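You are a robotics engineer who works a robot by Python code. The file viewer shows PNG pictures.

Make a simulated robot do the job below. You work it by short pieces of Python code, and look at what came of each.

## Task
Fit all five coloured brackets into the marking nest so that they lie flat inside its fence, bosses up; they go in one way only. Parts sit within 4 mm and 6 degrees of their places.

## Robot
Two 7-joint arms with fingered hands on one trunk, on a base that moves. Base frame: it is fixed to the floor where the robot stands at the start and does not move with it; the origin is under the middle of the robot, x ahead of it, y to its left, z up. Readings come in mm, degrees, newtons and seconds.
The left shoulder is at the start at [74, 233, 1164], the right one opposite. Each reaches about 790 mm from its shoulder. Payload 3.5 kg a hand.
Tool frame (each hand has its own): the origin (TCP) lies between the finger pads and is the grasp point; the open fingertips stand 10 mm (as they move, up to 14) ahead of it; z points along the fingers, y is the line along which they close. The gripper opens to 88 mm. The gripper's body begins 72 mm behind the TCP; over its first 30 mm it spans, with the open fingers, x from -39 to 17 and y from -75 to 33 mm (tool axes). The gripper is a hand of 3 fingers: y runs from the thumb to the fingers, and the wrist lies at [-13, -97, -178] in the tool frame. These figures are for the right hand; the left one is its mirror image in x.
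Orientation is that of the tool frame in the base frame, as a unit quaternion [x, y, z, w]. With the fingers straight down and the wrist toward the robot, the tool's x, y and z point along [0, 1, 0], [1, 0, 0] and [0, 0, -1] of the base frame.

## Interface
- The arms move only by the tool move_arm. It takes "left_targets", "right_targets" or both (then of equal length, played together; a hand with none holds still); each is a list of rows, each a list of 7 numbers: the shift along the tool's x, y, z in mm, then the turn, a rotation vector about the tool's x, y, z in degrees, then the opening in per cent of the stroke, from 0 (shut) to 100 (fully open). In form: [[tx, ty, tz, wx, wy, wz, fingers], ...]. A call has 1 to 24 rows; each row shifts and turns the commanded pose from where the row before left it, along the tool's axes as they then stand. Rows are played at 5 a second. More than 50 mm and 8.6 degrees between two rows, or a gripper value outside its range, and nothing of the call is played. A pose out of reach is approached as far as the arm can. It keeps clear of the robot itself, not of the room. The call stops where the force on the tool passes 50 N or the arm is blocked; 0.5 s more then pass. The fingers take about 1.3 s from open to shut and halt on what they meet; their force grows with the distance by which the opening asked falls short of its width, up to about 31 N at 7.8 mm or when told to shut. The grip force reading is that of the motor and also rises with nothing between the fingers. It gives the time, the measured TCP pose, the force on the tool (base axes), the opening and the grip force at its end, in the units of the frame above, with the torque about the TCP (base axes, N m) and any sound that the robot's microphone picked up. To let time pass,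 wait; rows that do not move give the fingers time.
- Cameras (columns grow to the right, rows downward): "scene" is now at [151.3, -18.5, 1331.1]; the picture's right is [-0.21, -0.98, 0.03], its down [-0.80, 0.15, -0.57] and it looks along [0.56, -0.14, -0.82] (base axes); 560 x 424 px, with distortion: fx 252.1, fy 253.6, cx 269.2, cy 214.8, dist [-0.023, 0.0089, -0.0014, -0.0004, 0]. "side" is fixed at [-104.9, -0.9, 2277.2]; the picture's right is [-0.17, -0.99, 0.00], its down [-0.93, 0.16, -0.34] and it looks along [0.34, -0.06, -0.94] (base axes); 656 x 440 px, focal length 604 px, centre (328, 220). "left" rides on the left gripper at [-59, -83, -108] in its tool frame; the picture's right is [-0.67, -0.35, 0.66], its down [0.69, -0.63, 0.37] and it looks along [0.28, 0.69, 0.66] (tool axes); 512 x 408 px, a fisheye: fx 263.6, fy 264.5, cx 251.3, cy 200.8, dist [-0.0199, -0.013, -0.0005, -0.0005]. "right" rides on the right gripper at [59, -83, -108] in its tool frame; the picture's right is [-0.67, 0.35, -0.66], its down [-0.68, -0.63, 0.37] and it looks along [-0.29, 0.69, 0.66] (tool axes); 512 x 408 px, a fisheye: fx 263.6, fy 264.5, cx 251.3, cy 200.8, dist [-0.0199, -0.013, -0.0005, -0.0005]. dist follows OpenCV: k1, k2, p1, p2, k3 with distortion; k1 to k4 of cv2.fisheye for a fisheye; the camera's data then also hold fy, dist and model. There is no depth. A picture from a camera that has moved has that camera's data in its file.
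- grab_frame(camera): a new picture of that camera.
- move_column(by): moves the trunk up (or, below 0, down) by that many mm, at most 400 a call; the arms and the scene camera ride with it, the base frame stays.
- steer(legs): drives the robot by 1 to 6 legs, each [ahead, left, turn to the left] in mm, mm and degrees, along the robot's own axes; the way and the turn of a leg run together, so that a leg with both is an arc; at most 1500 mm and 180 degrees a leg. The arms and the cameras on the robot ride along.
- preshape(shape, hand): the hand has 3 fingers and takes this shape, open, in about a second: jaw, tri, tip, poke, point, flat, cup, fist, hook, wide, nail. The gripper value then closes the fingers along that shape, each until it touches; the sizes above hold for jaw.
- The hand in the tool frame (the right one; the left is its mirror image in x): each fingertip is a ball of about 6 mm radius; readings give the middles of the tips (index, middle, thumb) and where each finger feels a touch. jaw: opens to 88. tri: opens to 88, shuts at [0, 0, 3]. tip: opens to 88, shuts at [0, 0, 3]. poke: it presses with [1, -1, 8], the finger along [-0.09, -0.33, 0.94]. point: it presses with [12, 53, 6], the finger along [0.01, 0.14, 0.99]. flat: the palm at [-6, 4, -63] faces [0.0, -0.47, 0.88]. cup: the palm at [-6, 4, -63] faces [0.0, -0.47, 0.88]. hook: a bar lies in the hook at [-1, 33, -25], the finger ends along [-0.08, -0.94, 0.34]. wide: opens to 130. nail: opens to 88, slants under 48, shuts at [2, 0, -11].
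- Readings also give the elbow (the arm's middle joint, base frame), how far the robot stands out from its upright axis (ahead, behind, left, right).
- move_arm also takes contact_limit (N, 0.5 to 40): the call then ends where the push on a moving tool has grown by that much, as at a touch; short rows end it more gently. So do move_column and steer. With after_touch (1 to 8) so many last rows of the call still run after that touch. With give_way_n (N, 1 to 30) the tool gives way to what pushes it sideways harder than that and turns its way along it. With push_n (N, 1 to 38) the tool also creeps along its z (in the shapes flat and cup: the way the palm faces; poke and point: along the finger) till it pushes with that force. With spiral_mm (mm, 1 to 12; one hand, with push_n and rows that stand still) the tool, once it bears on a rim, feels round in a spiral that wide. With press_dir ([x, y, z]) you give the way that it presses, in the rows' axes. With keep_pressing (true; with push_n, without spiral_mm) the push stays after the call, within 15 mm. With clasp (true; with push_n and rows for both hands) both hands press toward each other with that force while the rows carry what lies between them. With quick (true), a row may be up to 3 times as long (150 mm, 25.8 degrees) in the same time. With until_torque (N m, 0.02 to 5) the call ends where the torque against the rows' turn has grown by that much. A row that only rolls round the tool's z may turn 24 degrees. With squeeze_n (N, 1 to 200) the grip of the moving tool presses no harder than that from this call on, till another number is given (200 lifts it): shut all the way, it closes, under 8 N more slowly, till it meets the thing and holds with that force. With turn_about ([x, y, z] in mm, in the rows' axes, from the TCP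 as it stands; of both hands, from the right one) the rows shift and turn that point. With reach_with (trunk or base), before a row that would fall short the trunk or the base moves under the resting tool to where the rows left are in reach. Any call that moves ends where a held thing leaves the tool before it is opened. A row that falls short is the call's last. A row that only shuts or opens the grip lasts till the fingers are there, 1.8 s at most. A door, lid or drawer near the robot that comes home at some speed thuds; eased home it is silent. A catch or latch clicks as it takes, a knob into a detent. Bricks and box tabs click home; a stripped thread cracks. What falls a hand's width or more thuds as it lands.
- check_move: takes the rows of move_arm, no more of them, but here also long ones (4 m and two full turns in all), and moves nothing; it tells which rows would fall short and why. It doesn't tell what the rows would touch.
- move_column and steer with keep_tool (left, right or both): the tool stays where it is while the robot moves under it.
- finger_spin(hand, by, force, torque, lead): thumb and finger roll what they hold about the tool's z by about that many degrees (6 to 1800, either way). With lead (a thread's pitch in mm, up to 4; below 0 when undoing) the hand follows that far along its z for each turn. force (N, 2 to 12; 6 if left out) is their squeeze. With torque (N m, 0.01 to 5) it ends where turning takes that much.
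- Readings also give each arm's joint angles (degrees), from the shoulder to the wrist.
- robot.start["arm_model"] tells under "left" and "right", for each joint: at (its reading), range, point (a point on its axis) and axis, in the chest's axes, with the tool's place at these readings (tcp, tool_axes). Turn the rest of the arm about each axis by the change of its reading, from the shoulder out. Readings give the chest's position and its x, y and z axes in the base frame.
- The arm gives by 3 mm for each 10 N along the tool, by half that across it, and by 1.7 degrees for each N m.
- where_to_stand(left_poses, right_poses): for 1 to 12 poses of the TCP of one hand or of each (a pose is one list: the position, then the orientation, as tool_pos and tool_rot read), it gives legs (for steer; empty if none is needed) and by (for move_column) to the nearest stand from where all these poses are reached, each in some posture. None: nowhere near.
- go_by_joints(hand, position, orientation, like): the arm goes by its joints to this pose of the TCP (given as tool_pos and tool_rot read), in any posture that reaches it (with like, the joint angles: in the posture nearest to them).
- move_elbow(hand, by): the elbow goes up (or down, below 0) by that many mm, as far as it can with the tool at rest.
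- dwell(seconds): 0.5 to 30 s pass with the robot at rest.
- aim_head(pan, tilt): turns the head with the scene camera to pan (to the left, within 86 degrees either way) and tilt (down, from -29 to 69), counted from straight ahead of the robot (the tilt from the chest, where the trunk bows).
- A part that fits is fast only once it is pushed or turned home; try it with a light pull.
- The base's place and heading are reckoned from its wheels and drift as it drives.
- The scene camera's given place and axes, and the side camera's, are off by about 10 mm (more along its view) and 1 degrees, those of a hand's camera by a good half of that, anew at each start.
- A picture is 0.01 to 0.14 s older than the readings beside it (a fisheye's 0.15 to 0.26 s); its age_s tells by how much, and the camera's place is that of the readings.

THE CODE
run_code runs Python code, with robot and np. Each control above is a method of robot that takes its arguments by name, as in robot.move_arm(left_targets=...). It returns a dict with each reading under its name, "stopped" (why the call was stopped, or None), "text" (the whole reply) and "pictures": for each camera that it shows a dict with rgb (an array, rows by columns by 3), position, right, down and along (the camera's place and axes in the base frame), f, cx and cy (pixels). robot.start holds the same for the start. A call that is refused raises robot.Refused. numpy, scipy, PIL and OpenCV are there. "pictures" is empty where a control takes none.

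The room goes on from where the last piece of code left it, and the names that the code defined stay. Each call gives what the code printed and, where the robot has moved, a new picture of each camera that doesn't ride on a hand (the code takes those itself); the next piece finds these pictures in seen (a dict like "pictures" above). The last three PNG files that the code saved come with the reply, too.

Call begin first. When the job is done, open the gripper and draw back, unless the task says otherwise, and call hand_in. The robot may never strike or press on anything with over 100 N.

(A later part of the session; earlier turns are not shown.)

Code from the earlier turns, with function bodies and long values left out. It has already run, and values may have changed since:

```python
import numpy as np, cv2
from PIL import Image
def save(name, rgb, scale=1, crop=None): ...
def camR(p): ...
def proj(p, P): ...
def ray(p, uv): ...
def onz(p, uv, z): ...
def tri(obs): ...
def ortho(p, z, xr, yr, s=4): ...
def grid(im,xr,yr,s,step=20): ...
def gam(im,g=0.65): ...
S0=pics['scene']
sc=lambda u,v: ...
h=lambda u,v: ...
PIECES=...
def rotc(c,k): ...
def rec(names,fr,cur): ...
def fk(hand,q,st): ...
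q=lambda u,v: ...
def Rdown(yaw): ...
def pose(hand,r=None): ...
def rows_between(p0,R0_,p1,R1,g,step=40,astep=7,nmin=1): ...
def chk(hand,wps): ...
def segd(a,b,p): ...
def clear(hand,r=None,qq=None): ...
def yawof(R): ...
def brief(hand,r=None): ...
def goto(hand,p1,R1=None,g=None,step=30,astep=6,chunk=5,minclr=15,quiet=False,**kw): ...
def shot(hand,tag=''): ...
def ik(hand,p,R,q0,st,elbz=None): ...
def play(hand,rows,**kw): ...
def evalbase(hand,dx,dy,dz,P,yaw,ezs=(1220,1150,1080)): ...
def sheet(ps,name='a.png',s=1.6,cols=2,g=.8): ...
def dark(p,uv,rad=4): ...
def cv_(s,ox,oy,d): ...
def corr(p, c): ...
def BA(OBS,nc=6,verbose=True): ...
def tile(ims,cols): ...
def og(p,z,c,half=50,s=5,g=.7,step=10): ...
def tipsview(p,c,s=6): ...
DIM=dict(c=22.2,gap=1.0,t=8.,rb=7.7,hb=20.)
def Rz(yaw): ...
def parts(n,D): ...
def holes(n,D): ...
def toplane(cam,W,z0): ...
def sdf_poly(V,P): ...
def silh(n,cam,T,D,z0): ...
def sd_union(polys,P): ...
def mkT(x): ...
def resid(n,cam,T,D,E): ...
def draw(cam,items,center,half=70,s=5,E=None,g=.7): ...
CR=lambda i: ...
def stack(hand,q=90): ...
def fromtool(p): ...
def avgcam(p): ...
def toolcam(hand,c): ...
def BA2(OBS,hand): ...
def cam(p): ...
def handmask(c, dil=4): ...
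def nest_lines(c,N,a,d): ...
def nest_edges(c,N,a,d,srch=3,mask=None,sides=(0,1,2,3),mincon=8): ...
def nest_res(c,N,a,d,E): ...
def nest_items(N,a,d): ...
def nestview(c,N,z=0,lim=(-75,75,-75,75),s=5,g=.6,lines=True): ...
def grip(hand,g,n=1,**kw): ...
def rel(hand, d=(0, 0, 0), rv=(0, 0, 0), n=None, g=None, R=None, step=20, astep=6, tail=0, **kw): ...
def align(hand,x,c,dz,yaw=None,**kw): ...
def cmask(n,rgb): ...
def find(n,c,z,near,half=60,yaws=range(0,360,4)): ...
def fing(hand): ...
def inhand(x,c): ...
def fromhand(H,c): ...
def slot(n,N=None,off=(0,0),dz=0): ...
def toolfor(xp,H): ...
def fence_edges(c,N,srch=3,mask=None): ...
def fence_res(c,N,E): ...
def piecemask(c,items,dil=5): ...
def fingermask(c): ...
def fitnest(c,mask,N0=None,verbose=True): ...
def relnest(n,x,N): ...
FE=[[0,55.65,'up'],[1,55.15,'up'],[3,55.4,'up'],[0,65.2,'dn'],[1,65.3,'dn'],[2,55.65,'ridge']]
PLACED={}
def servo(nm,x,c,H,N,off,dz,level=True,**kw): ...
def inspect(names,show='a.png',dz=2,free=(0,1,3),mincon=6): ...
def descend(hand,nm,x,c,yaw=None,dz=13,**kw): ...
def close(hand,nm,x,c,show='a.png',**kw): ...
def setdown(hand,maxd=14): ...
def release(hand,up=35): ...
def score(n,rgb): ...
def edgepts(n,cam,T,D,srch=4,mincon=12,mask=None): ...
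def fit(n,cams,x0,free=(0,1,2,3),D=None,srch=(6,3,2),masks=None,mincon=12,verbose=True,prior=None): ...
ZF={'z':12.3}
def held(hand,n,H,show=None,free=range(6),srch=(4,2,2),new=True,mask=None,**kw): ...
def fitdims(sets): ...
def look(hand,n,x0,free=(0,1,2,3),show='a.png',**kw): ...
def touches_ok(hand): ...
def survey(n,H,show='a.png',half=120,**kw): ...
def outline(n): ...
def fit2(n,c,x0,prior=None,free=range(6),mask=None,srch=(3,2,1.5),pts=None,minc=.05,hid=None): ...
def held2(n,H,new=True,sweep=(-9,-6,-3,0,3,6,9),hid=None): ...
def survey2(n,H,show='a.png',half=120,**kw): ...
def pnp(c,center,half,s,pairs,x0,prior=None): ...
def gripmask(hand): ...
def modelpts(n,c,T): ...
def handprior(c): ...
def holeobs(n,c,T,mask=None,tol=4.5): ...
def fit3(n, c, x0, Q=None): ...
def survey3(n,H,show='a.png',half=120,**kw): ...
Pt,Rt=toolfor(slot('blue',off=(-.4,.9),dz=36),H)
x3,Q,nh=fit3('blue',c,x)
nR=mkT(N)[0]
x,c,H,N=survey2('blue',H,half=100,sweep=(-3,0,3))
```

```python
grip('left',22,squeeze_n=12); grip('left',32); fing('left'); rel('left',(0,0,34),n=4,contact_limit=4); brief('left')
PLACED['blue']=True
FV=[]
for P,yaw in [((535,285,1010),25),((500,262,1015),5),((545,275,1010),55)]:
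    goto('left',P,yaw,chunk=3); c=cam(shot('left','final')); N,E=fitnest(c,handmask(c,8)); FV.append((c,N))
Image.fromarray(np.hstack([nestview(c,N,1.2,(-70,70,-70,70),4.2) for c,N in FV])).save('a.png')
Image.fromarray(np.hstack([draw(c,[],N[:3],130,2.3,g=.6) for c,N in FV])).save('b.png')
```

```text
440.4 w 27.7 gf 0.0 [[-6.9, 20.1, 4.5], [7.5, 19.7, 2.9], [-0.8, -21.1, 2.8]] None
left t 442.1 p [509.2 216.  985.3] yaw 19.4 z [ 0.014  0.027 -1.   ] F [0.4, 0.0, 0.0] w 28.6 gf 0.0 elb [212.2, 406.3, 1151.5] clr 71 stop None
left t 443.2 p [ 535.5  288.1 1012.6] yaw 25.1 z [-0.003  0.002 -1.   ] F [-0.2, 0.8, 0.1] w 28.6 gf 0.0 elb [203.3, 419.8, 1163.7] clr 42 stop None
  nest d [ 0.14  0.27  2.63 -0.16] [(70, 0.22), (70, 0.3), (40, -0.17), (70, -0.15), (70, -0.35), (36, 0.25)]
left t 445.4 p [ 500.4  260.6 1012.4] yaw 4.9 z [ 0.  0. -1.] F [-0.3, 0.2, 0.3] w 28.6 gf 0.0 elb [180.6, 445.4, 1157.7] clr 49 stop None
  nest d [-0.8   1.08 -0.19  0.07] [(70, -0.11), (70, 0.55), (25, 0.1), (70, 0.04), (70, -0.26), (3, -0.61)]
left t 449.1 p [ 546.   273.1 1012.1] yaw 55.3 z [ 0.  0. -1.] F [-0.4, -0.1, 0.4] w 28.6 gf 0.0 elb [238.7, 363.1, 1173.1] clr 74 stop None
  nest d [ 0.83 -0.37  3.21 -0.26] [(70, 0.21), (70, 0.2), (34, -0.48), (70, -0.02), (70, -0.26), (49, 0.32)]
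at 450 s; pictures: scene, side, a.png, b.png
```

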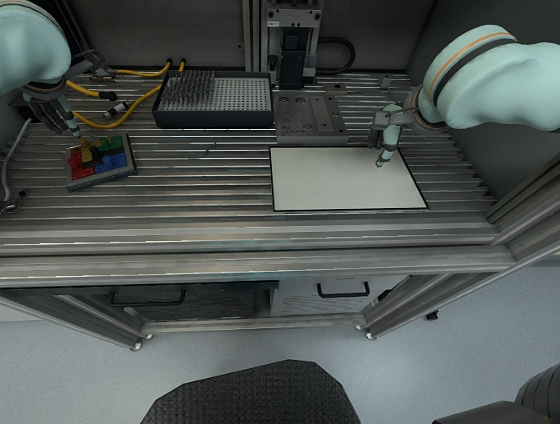

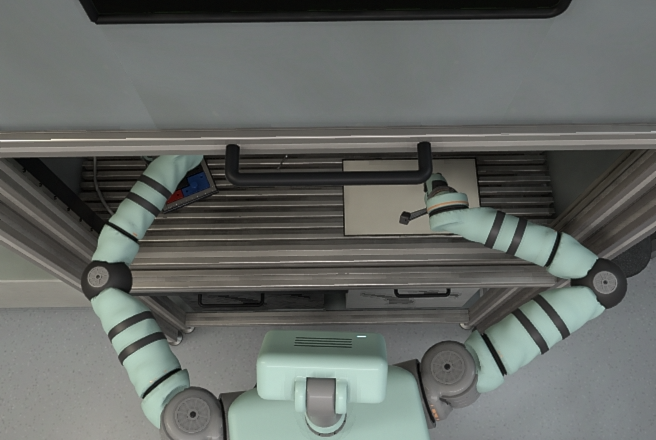

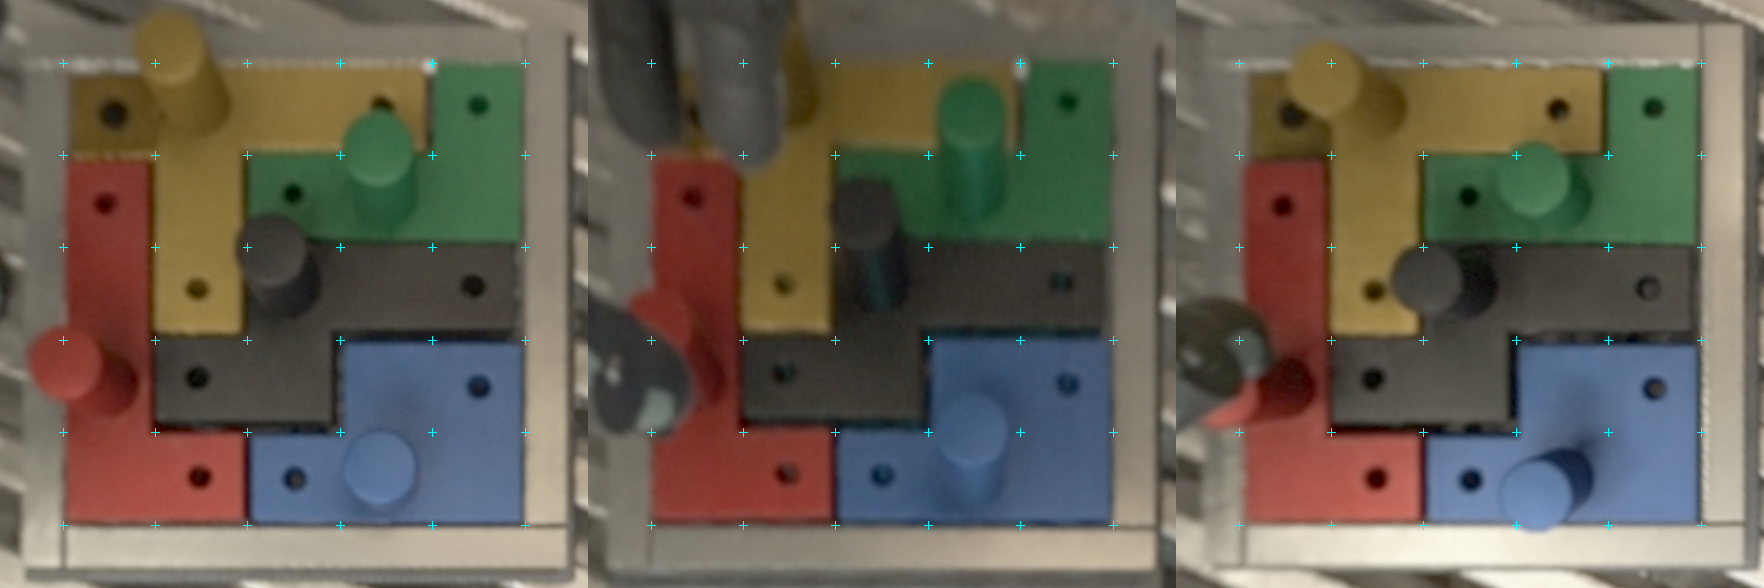

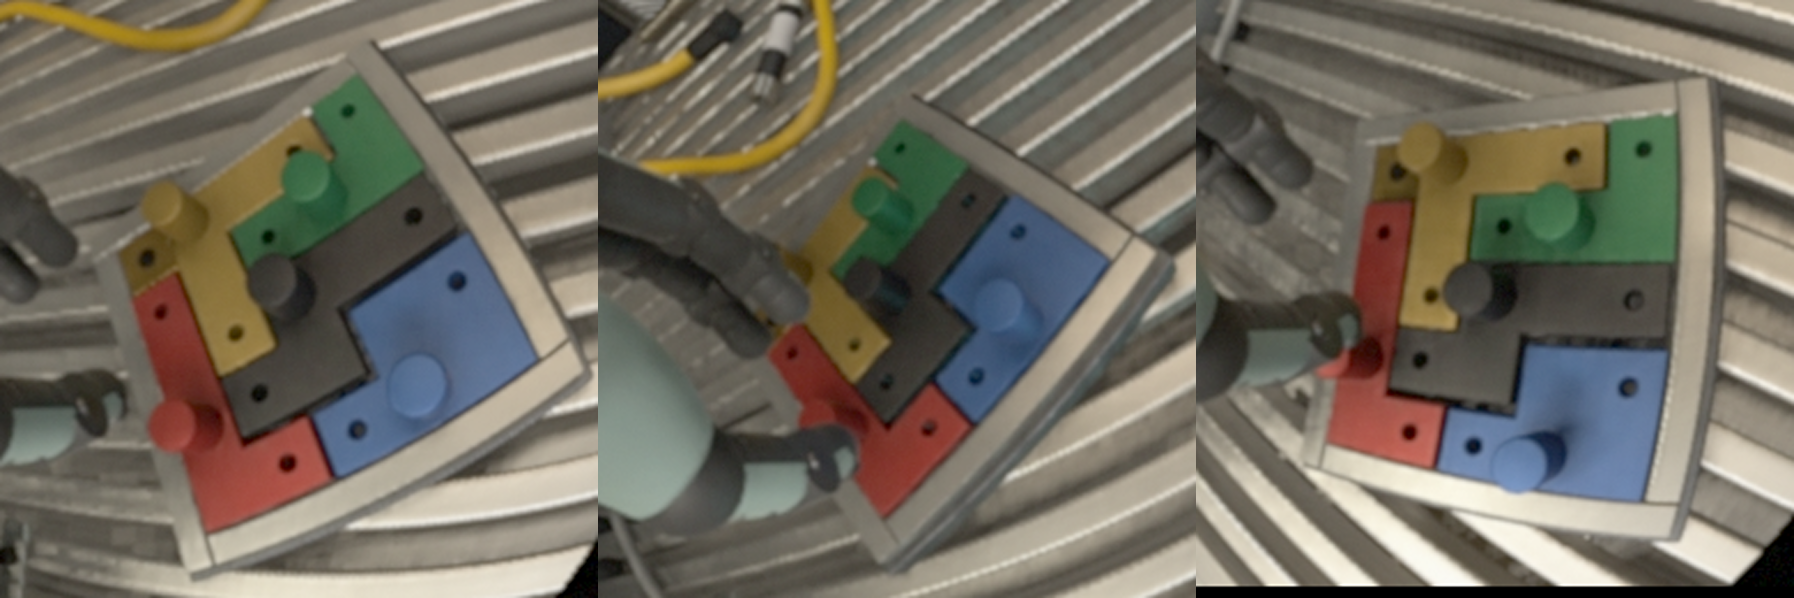

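```python
def innest(c,N):
    R,t=mkT(N); q_=dict(c); q_['position']=R.T@(c['position']-t); q_['right'],q_['down'],q_['along']=camR(c)@R; return q_
CN=[innest(c,N) for c,N in FV]; N0=np.array([0,0,0,90.])
for n in PIECES:
    R,t=mkT(slot(n,N0,dz=1.2)); res=[]; nom=[]
    for h_ in holes(n,DIM):
        W=R@h_+t; obs=[]
        for cc in CN:
            for hh,uv in holeobs(n,cc,mkT(slot(n,N0,(0,1),1.2)),tol=5):
                if np.allclose(hh,h_): obs.append((cc,uv))
        P_=tri(obs)[0] if len(obs)>1 else (onz(obs[0][0],obs[0][1],1.2)[0] if obs else W*np.nan)
        res.append(P_); nom.append(W); print(n,len(obs),'offset',np.round(P_[:2]-W[:2],1),'z over fence',np.round(P_[2],1))
    a_=res[1]-res[0]; b_=nom[1]-nom[0]; print('   turn %.1f'%np.degrees(np.arctan2(b_[0]*a_[1]-b_[1]*a_[0],a_[:2]@b_[:2])))
goto('left',(490,235,1080),20,chunk=3); goto('left',(420,200,1130),0,chunk=3); grip('left',100)
goto('right',(370,-230,1120),0,chunk=3); grip('right',100)
brief('left'); brief('right')
p=robot.grab_frame(camera='scene')['pictures']['scene']
xr=(280,680); yr=(-540,380)
Image.fromarray(np.vstack([grid(gam(ortho(q_,925,xr,yr,1.5)),xr,yr,1.5,40) for q_ in (S0,p)])).save('a.png')
```

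```text
red 3 offset [-0.1  0.3] z over fence 2.2
red 3 offset [ 0.4 -1.6] z over fence 3.4
   turn 0.1
blue 3 offset [-0.  -0.6] z over fence 2.5
blue 3 offset [ 0.4 -0.1] z over fence 2.2
   turn -0.3
green 3 offset [-0.1 -0.5] z over fence 3.2
green 2 offset [0.3 0.6] z over fence 2.9
   turn -0.9
black 3 offset [-1.   1.8] z over fence 2.4
black 3 offset [-1.7  1.4] z over fence 3.0
   turn -0.1
yellow 2 offset [-0.3 -0. ] z over fence 4.2
yellow 2 offset [-0.6 -0.6] z over fence 2.8
   turn -0.2
left t 451.7 p [ 489.4  236.4 1078.8] yaw 19.7 z [ 0.008 -0.003 -1.   ] F [-0.4, -0.6, 0.6] w 28.6 gf 0.2 elb [198.3, 421.5, 1192.9] clr 66 stop None
left t 453.4 p [ 418.8  198.2 1128.3] yaw 0.1 z [-0.006  0.003 -1.   ] F [0.5, 0.5, -1.4] w 28.6 gf 0.0 elb [176.9, 440.3, 1219.3] clr 88 stop None
right t 460.7 p [ 370.7 -229.6 1122.9] yaw 0.0 z [ 0.003 -0.006 -1.   ] F [0.0, 0.6, 0.2] w 32.4 gf 0.0 elb [118.7, -479.0, 1256.0] clr 58 stop None
left t 466.8 p [ 419.4  197.2 1130.4] yaw 0.3 z [-0.006  0.003 -1.   ] F [-1.0, 0.5, -0.6] w 81.9 gf 0.1 elb [176.9, 440.3, 1219.3] clr 88 stop None
right t 466.8 p [ 369.4 -228.2 1121.3] yaw 0.0 z [ 0.003 -0.003 -1.   ] F [0.1, 0.5, -0.9] w 82.5 gf 0.0 elb [119.0, -478.5, 1249.4] clr 58 stop None
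at 468 s; pictures: scene, side, a.png
```

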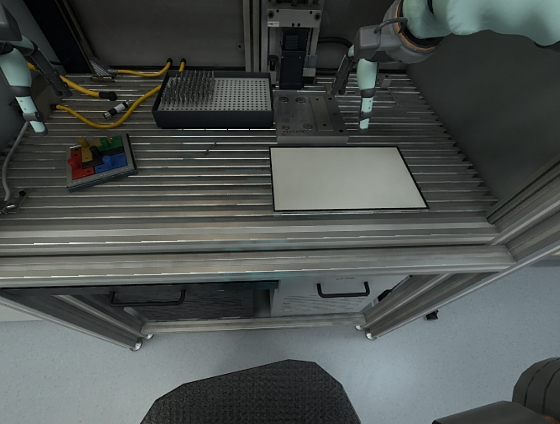

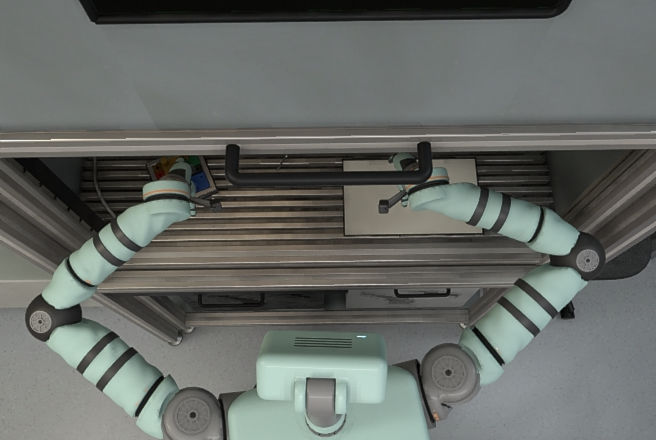

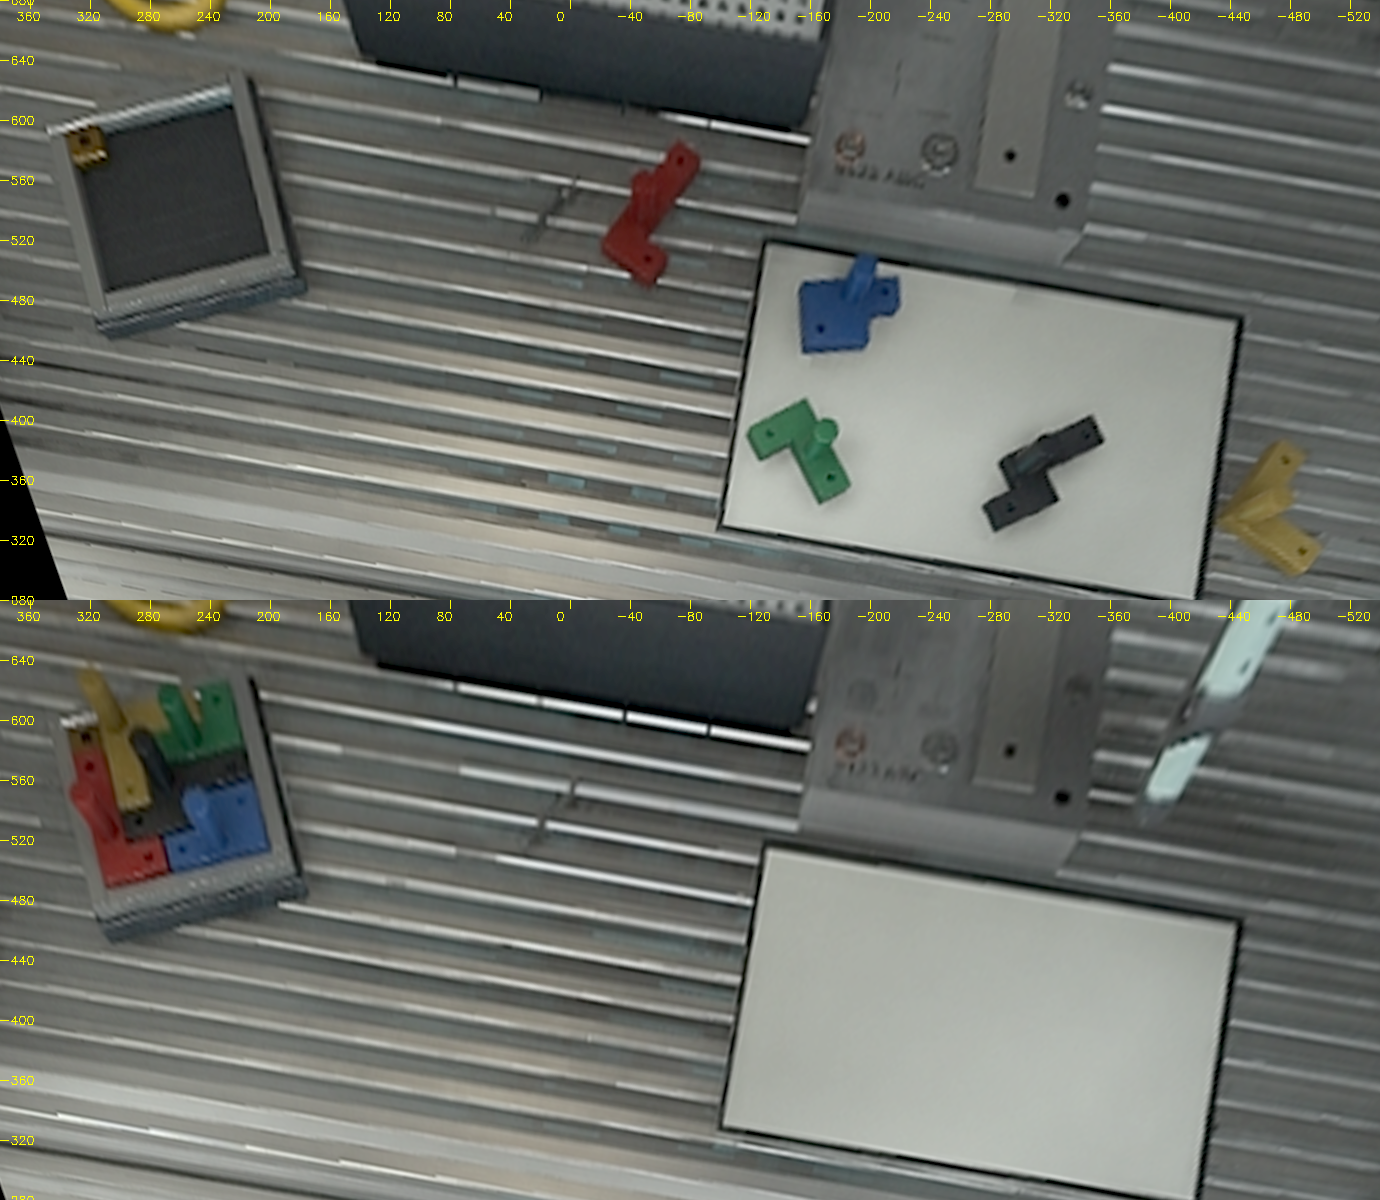

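Request:
hand_in()

```text
Handed in.
```

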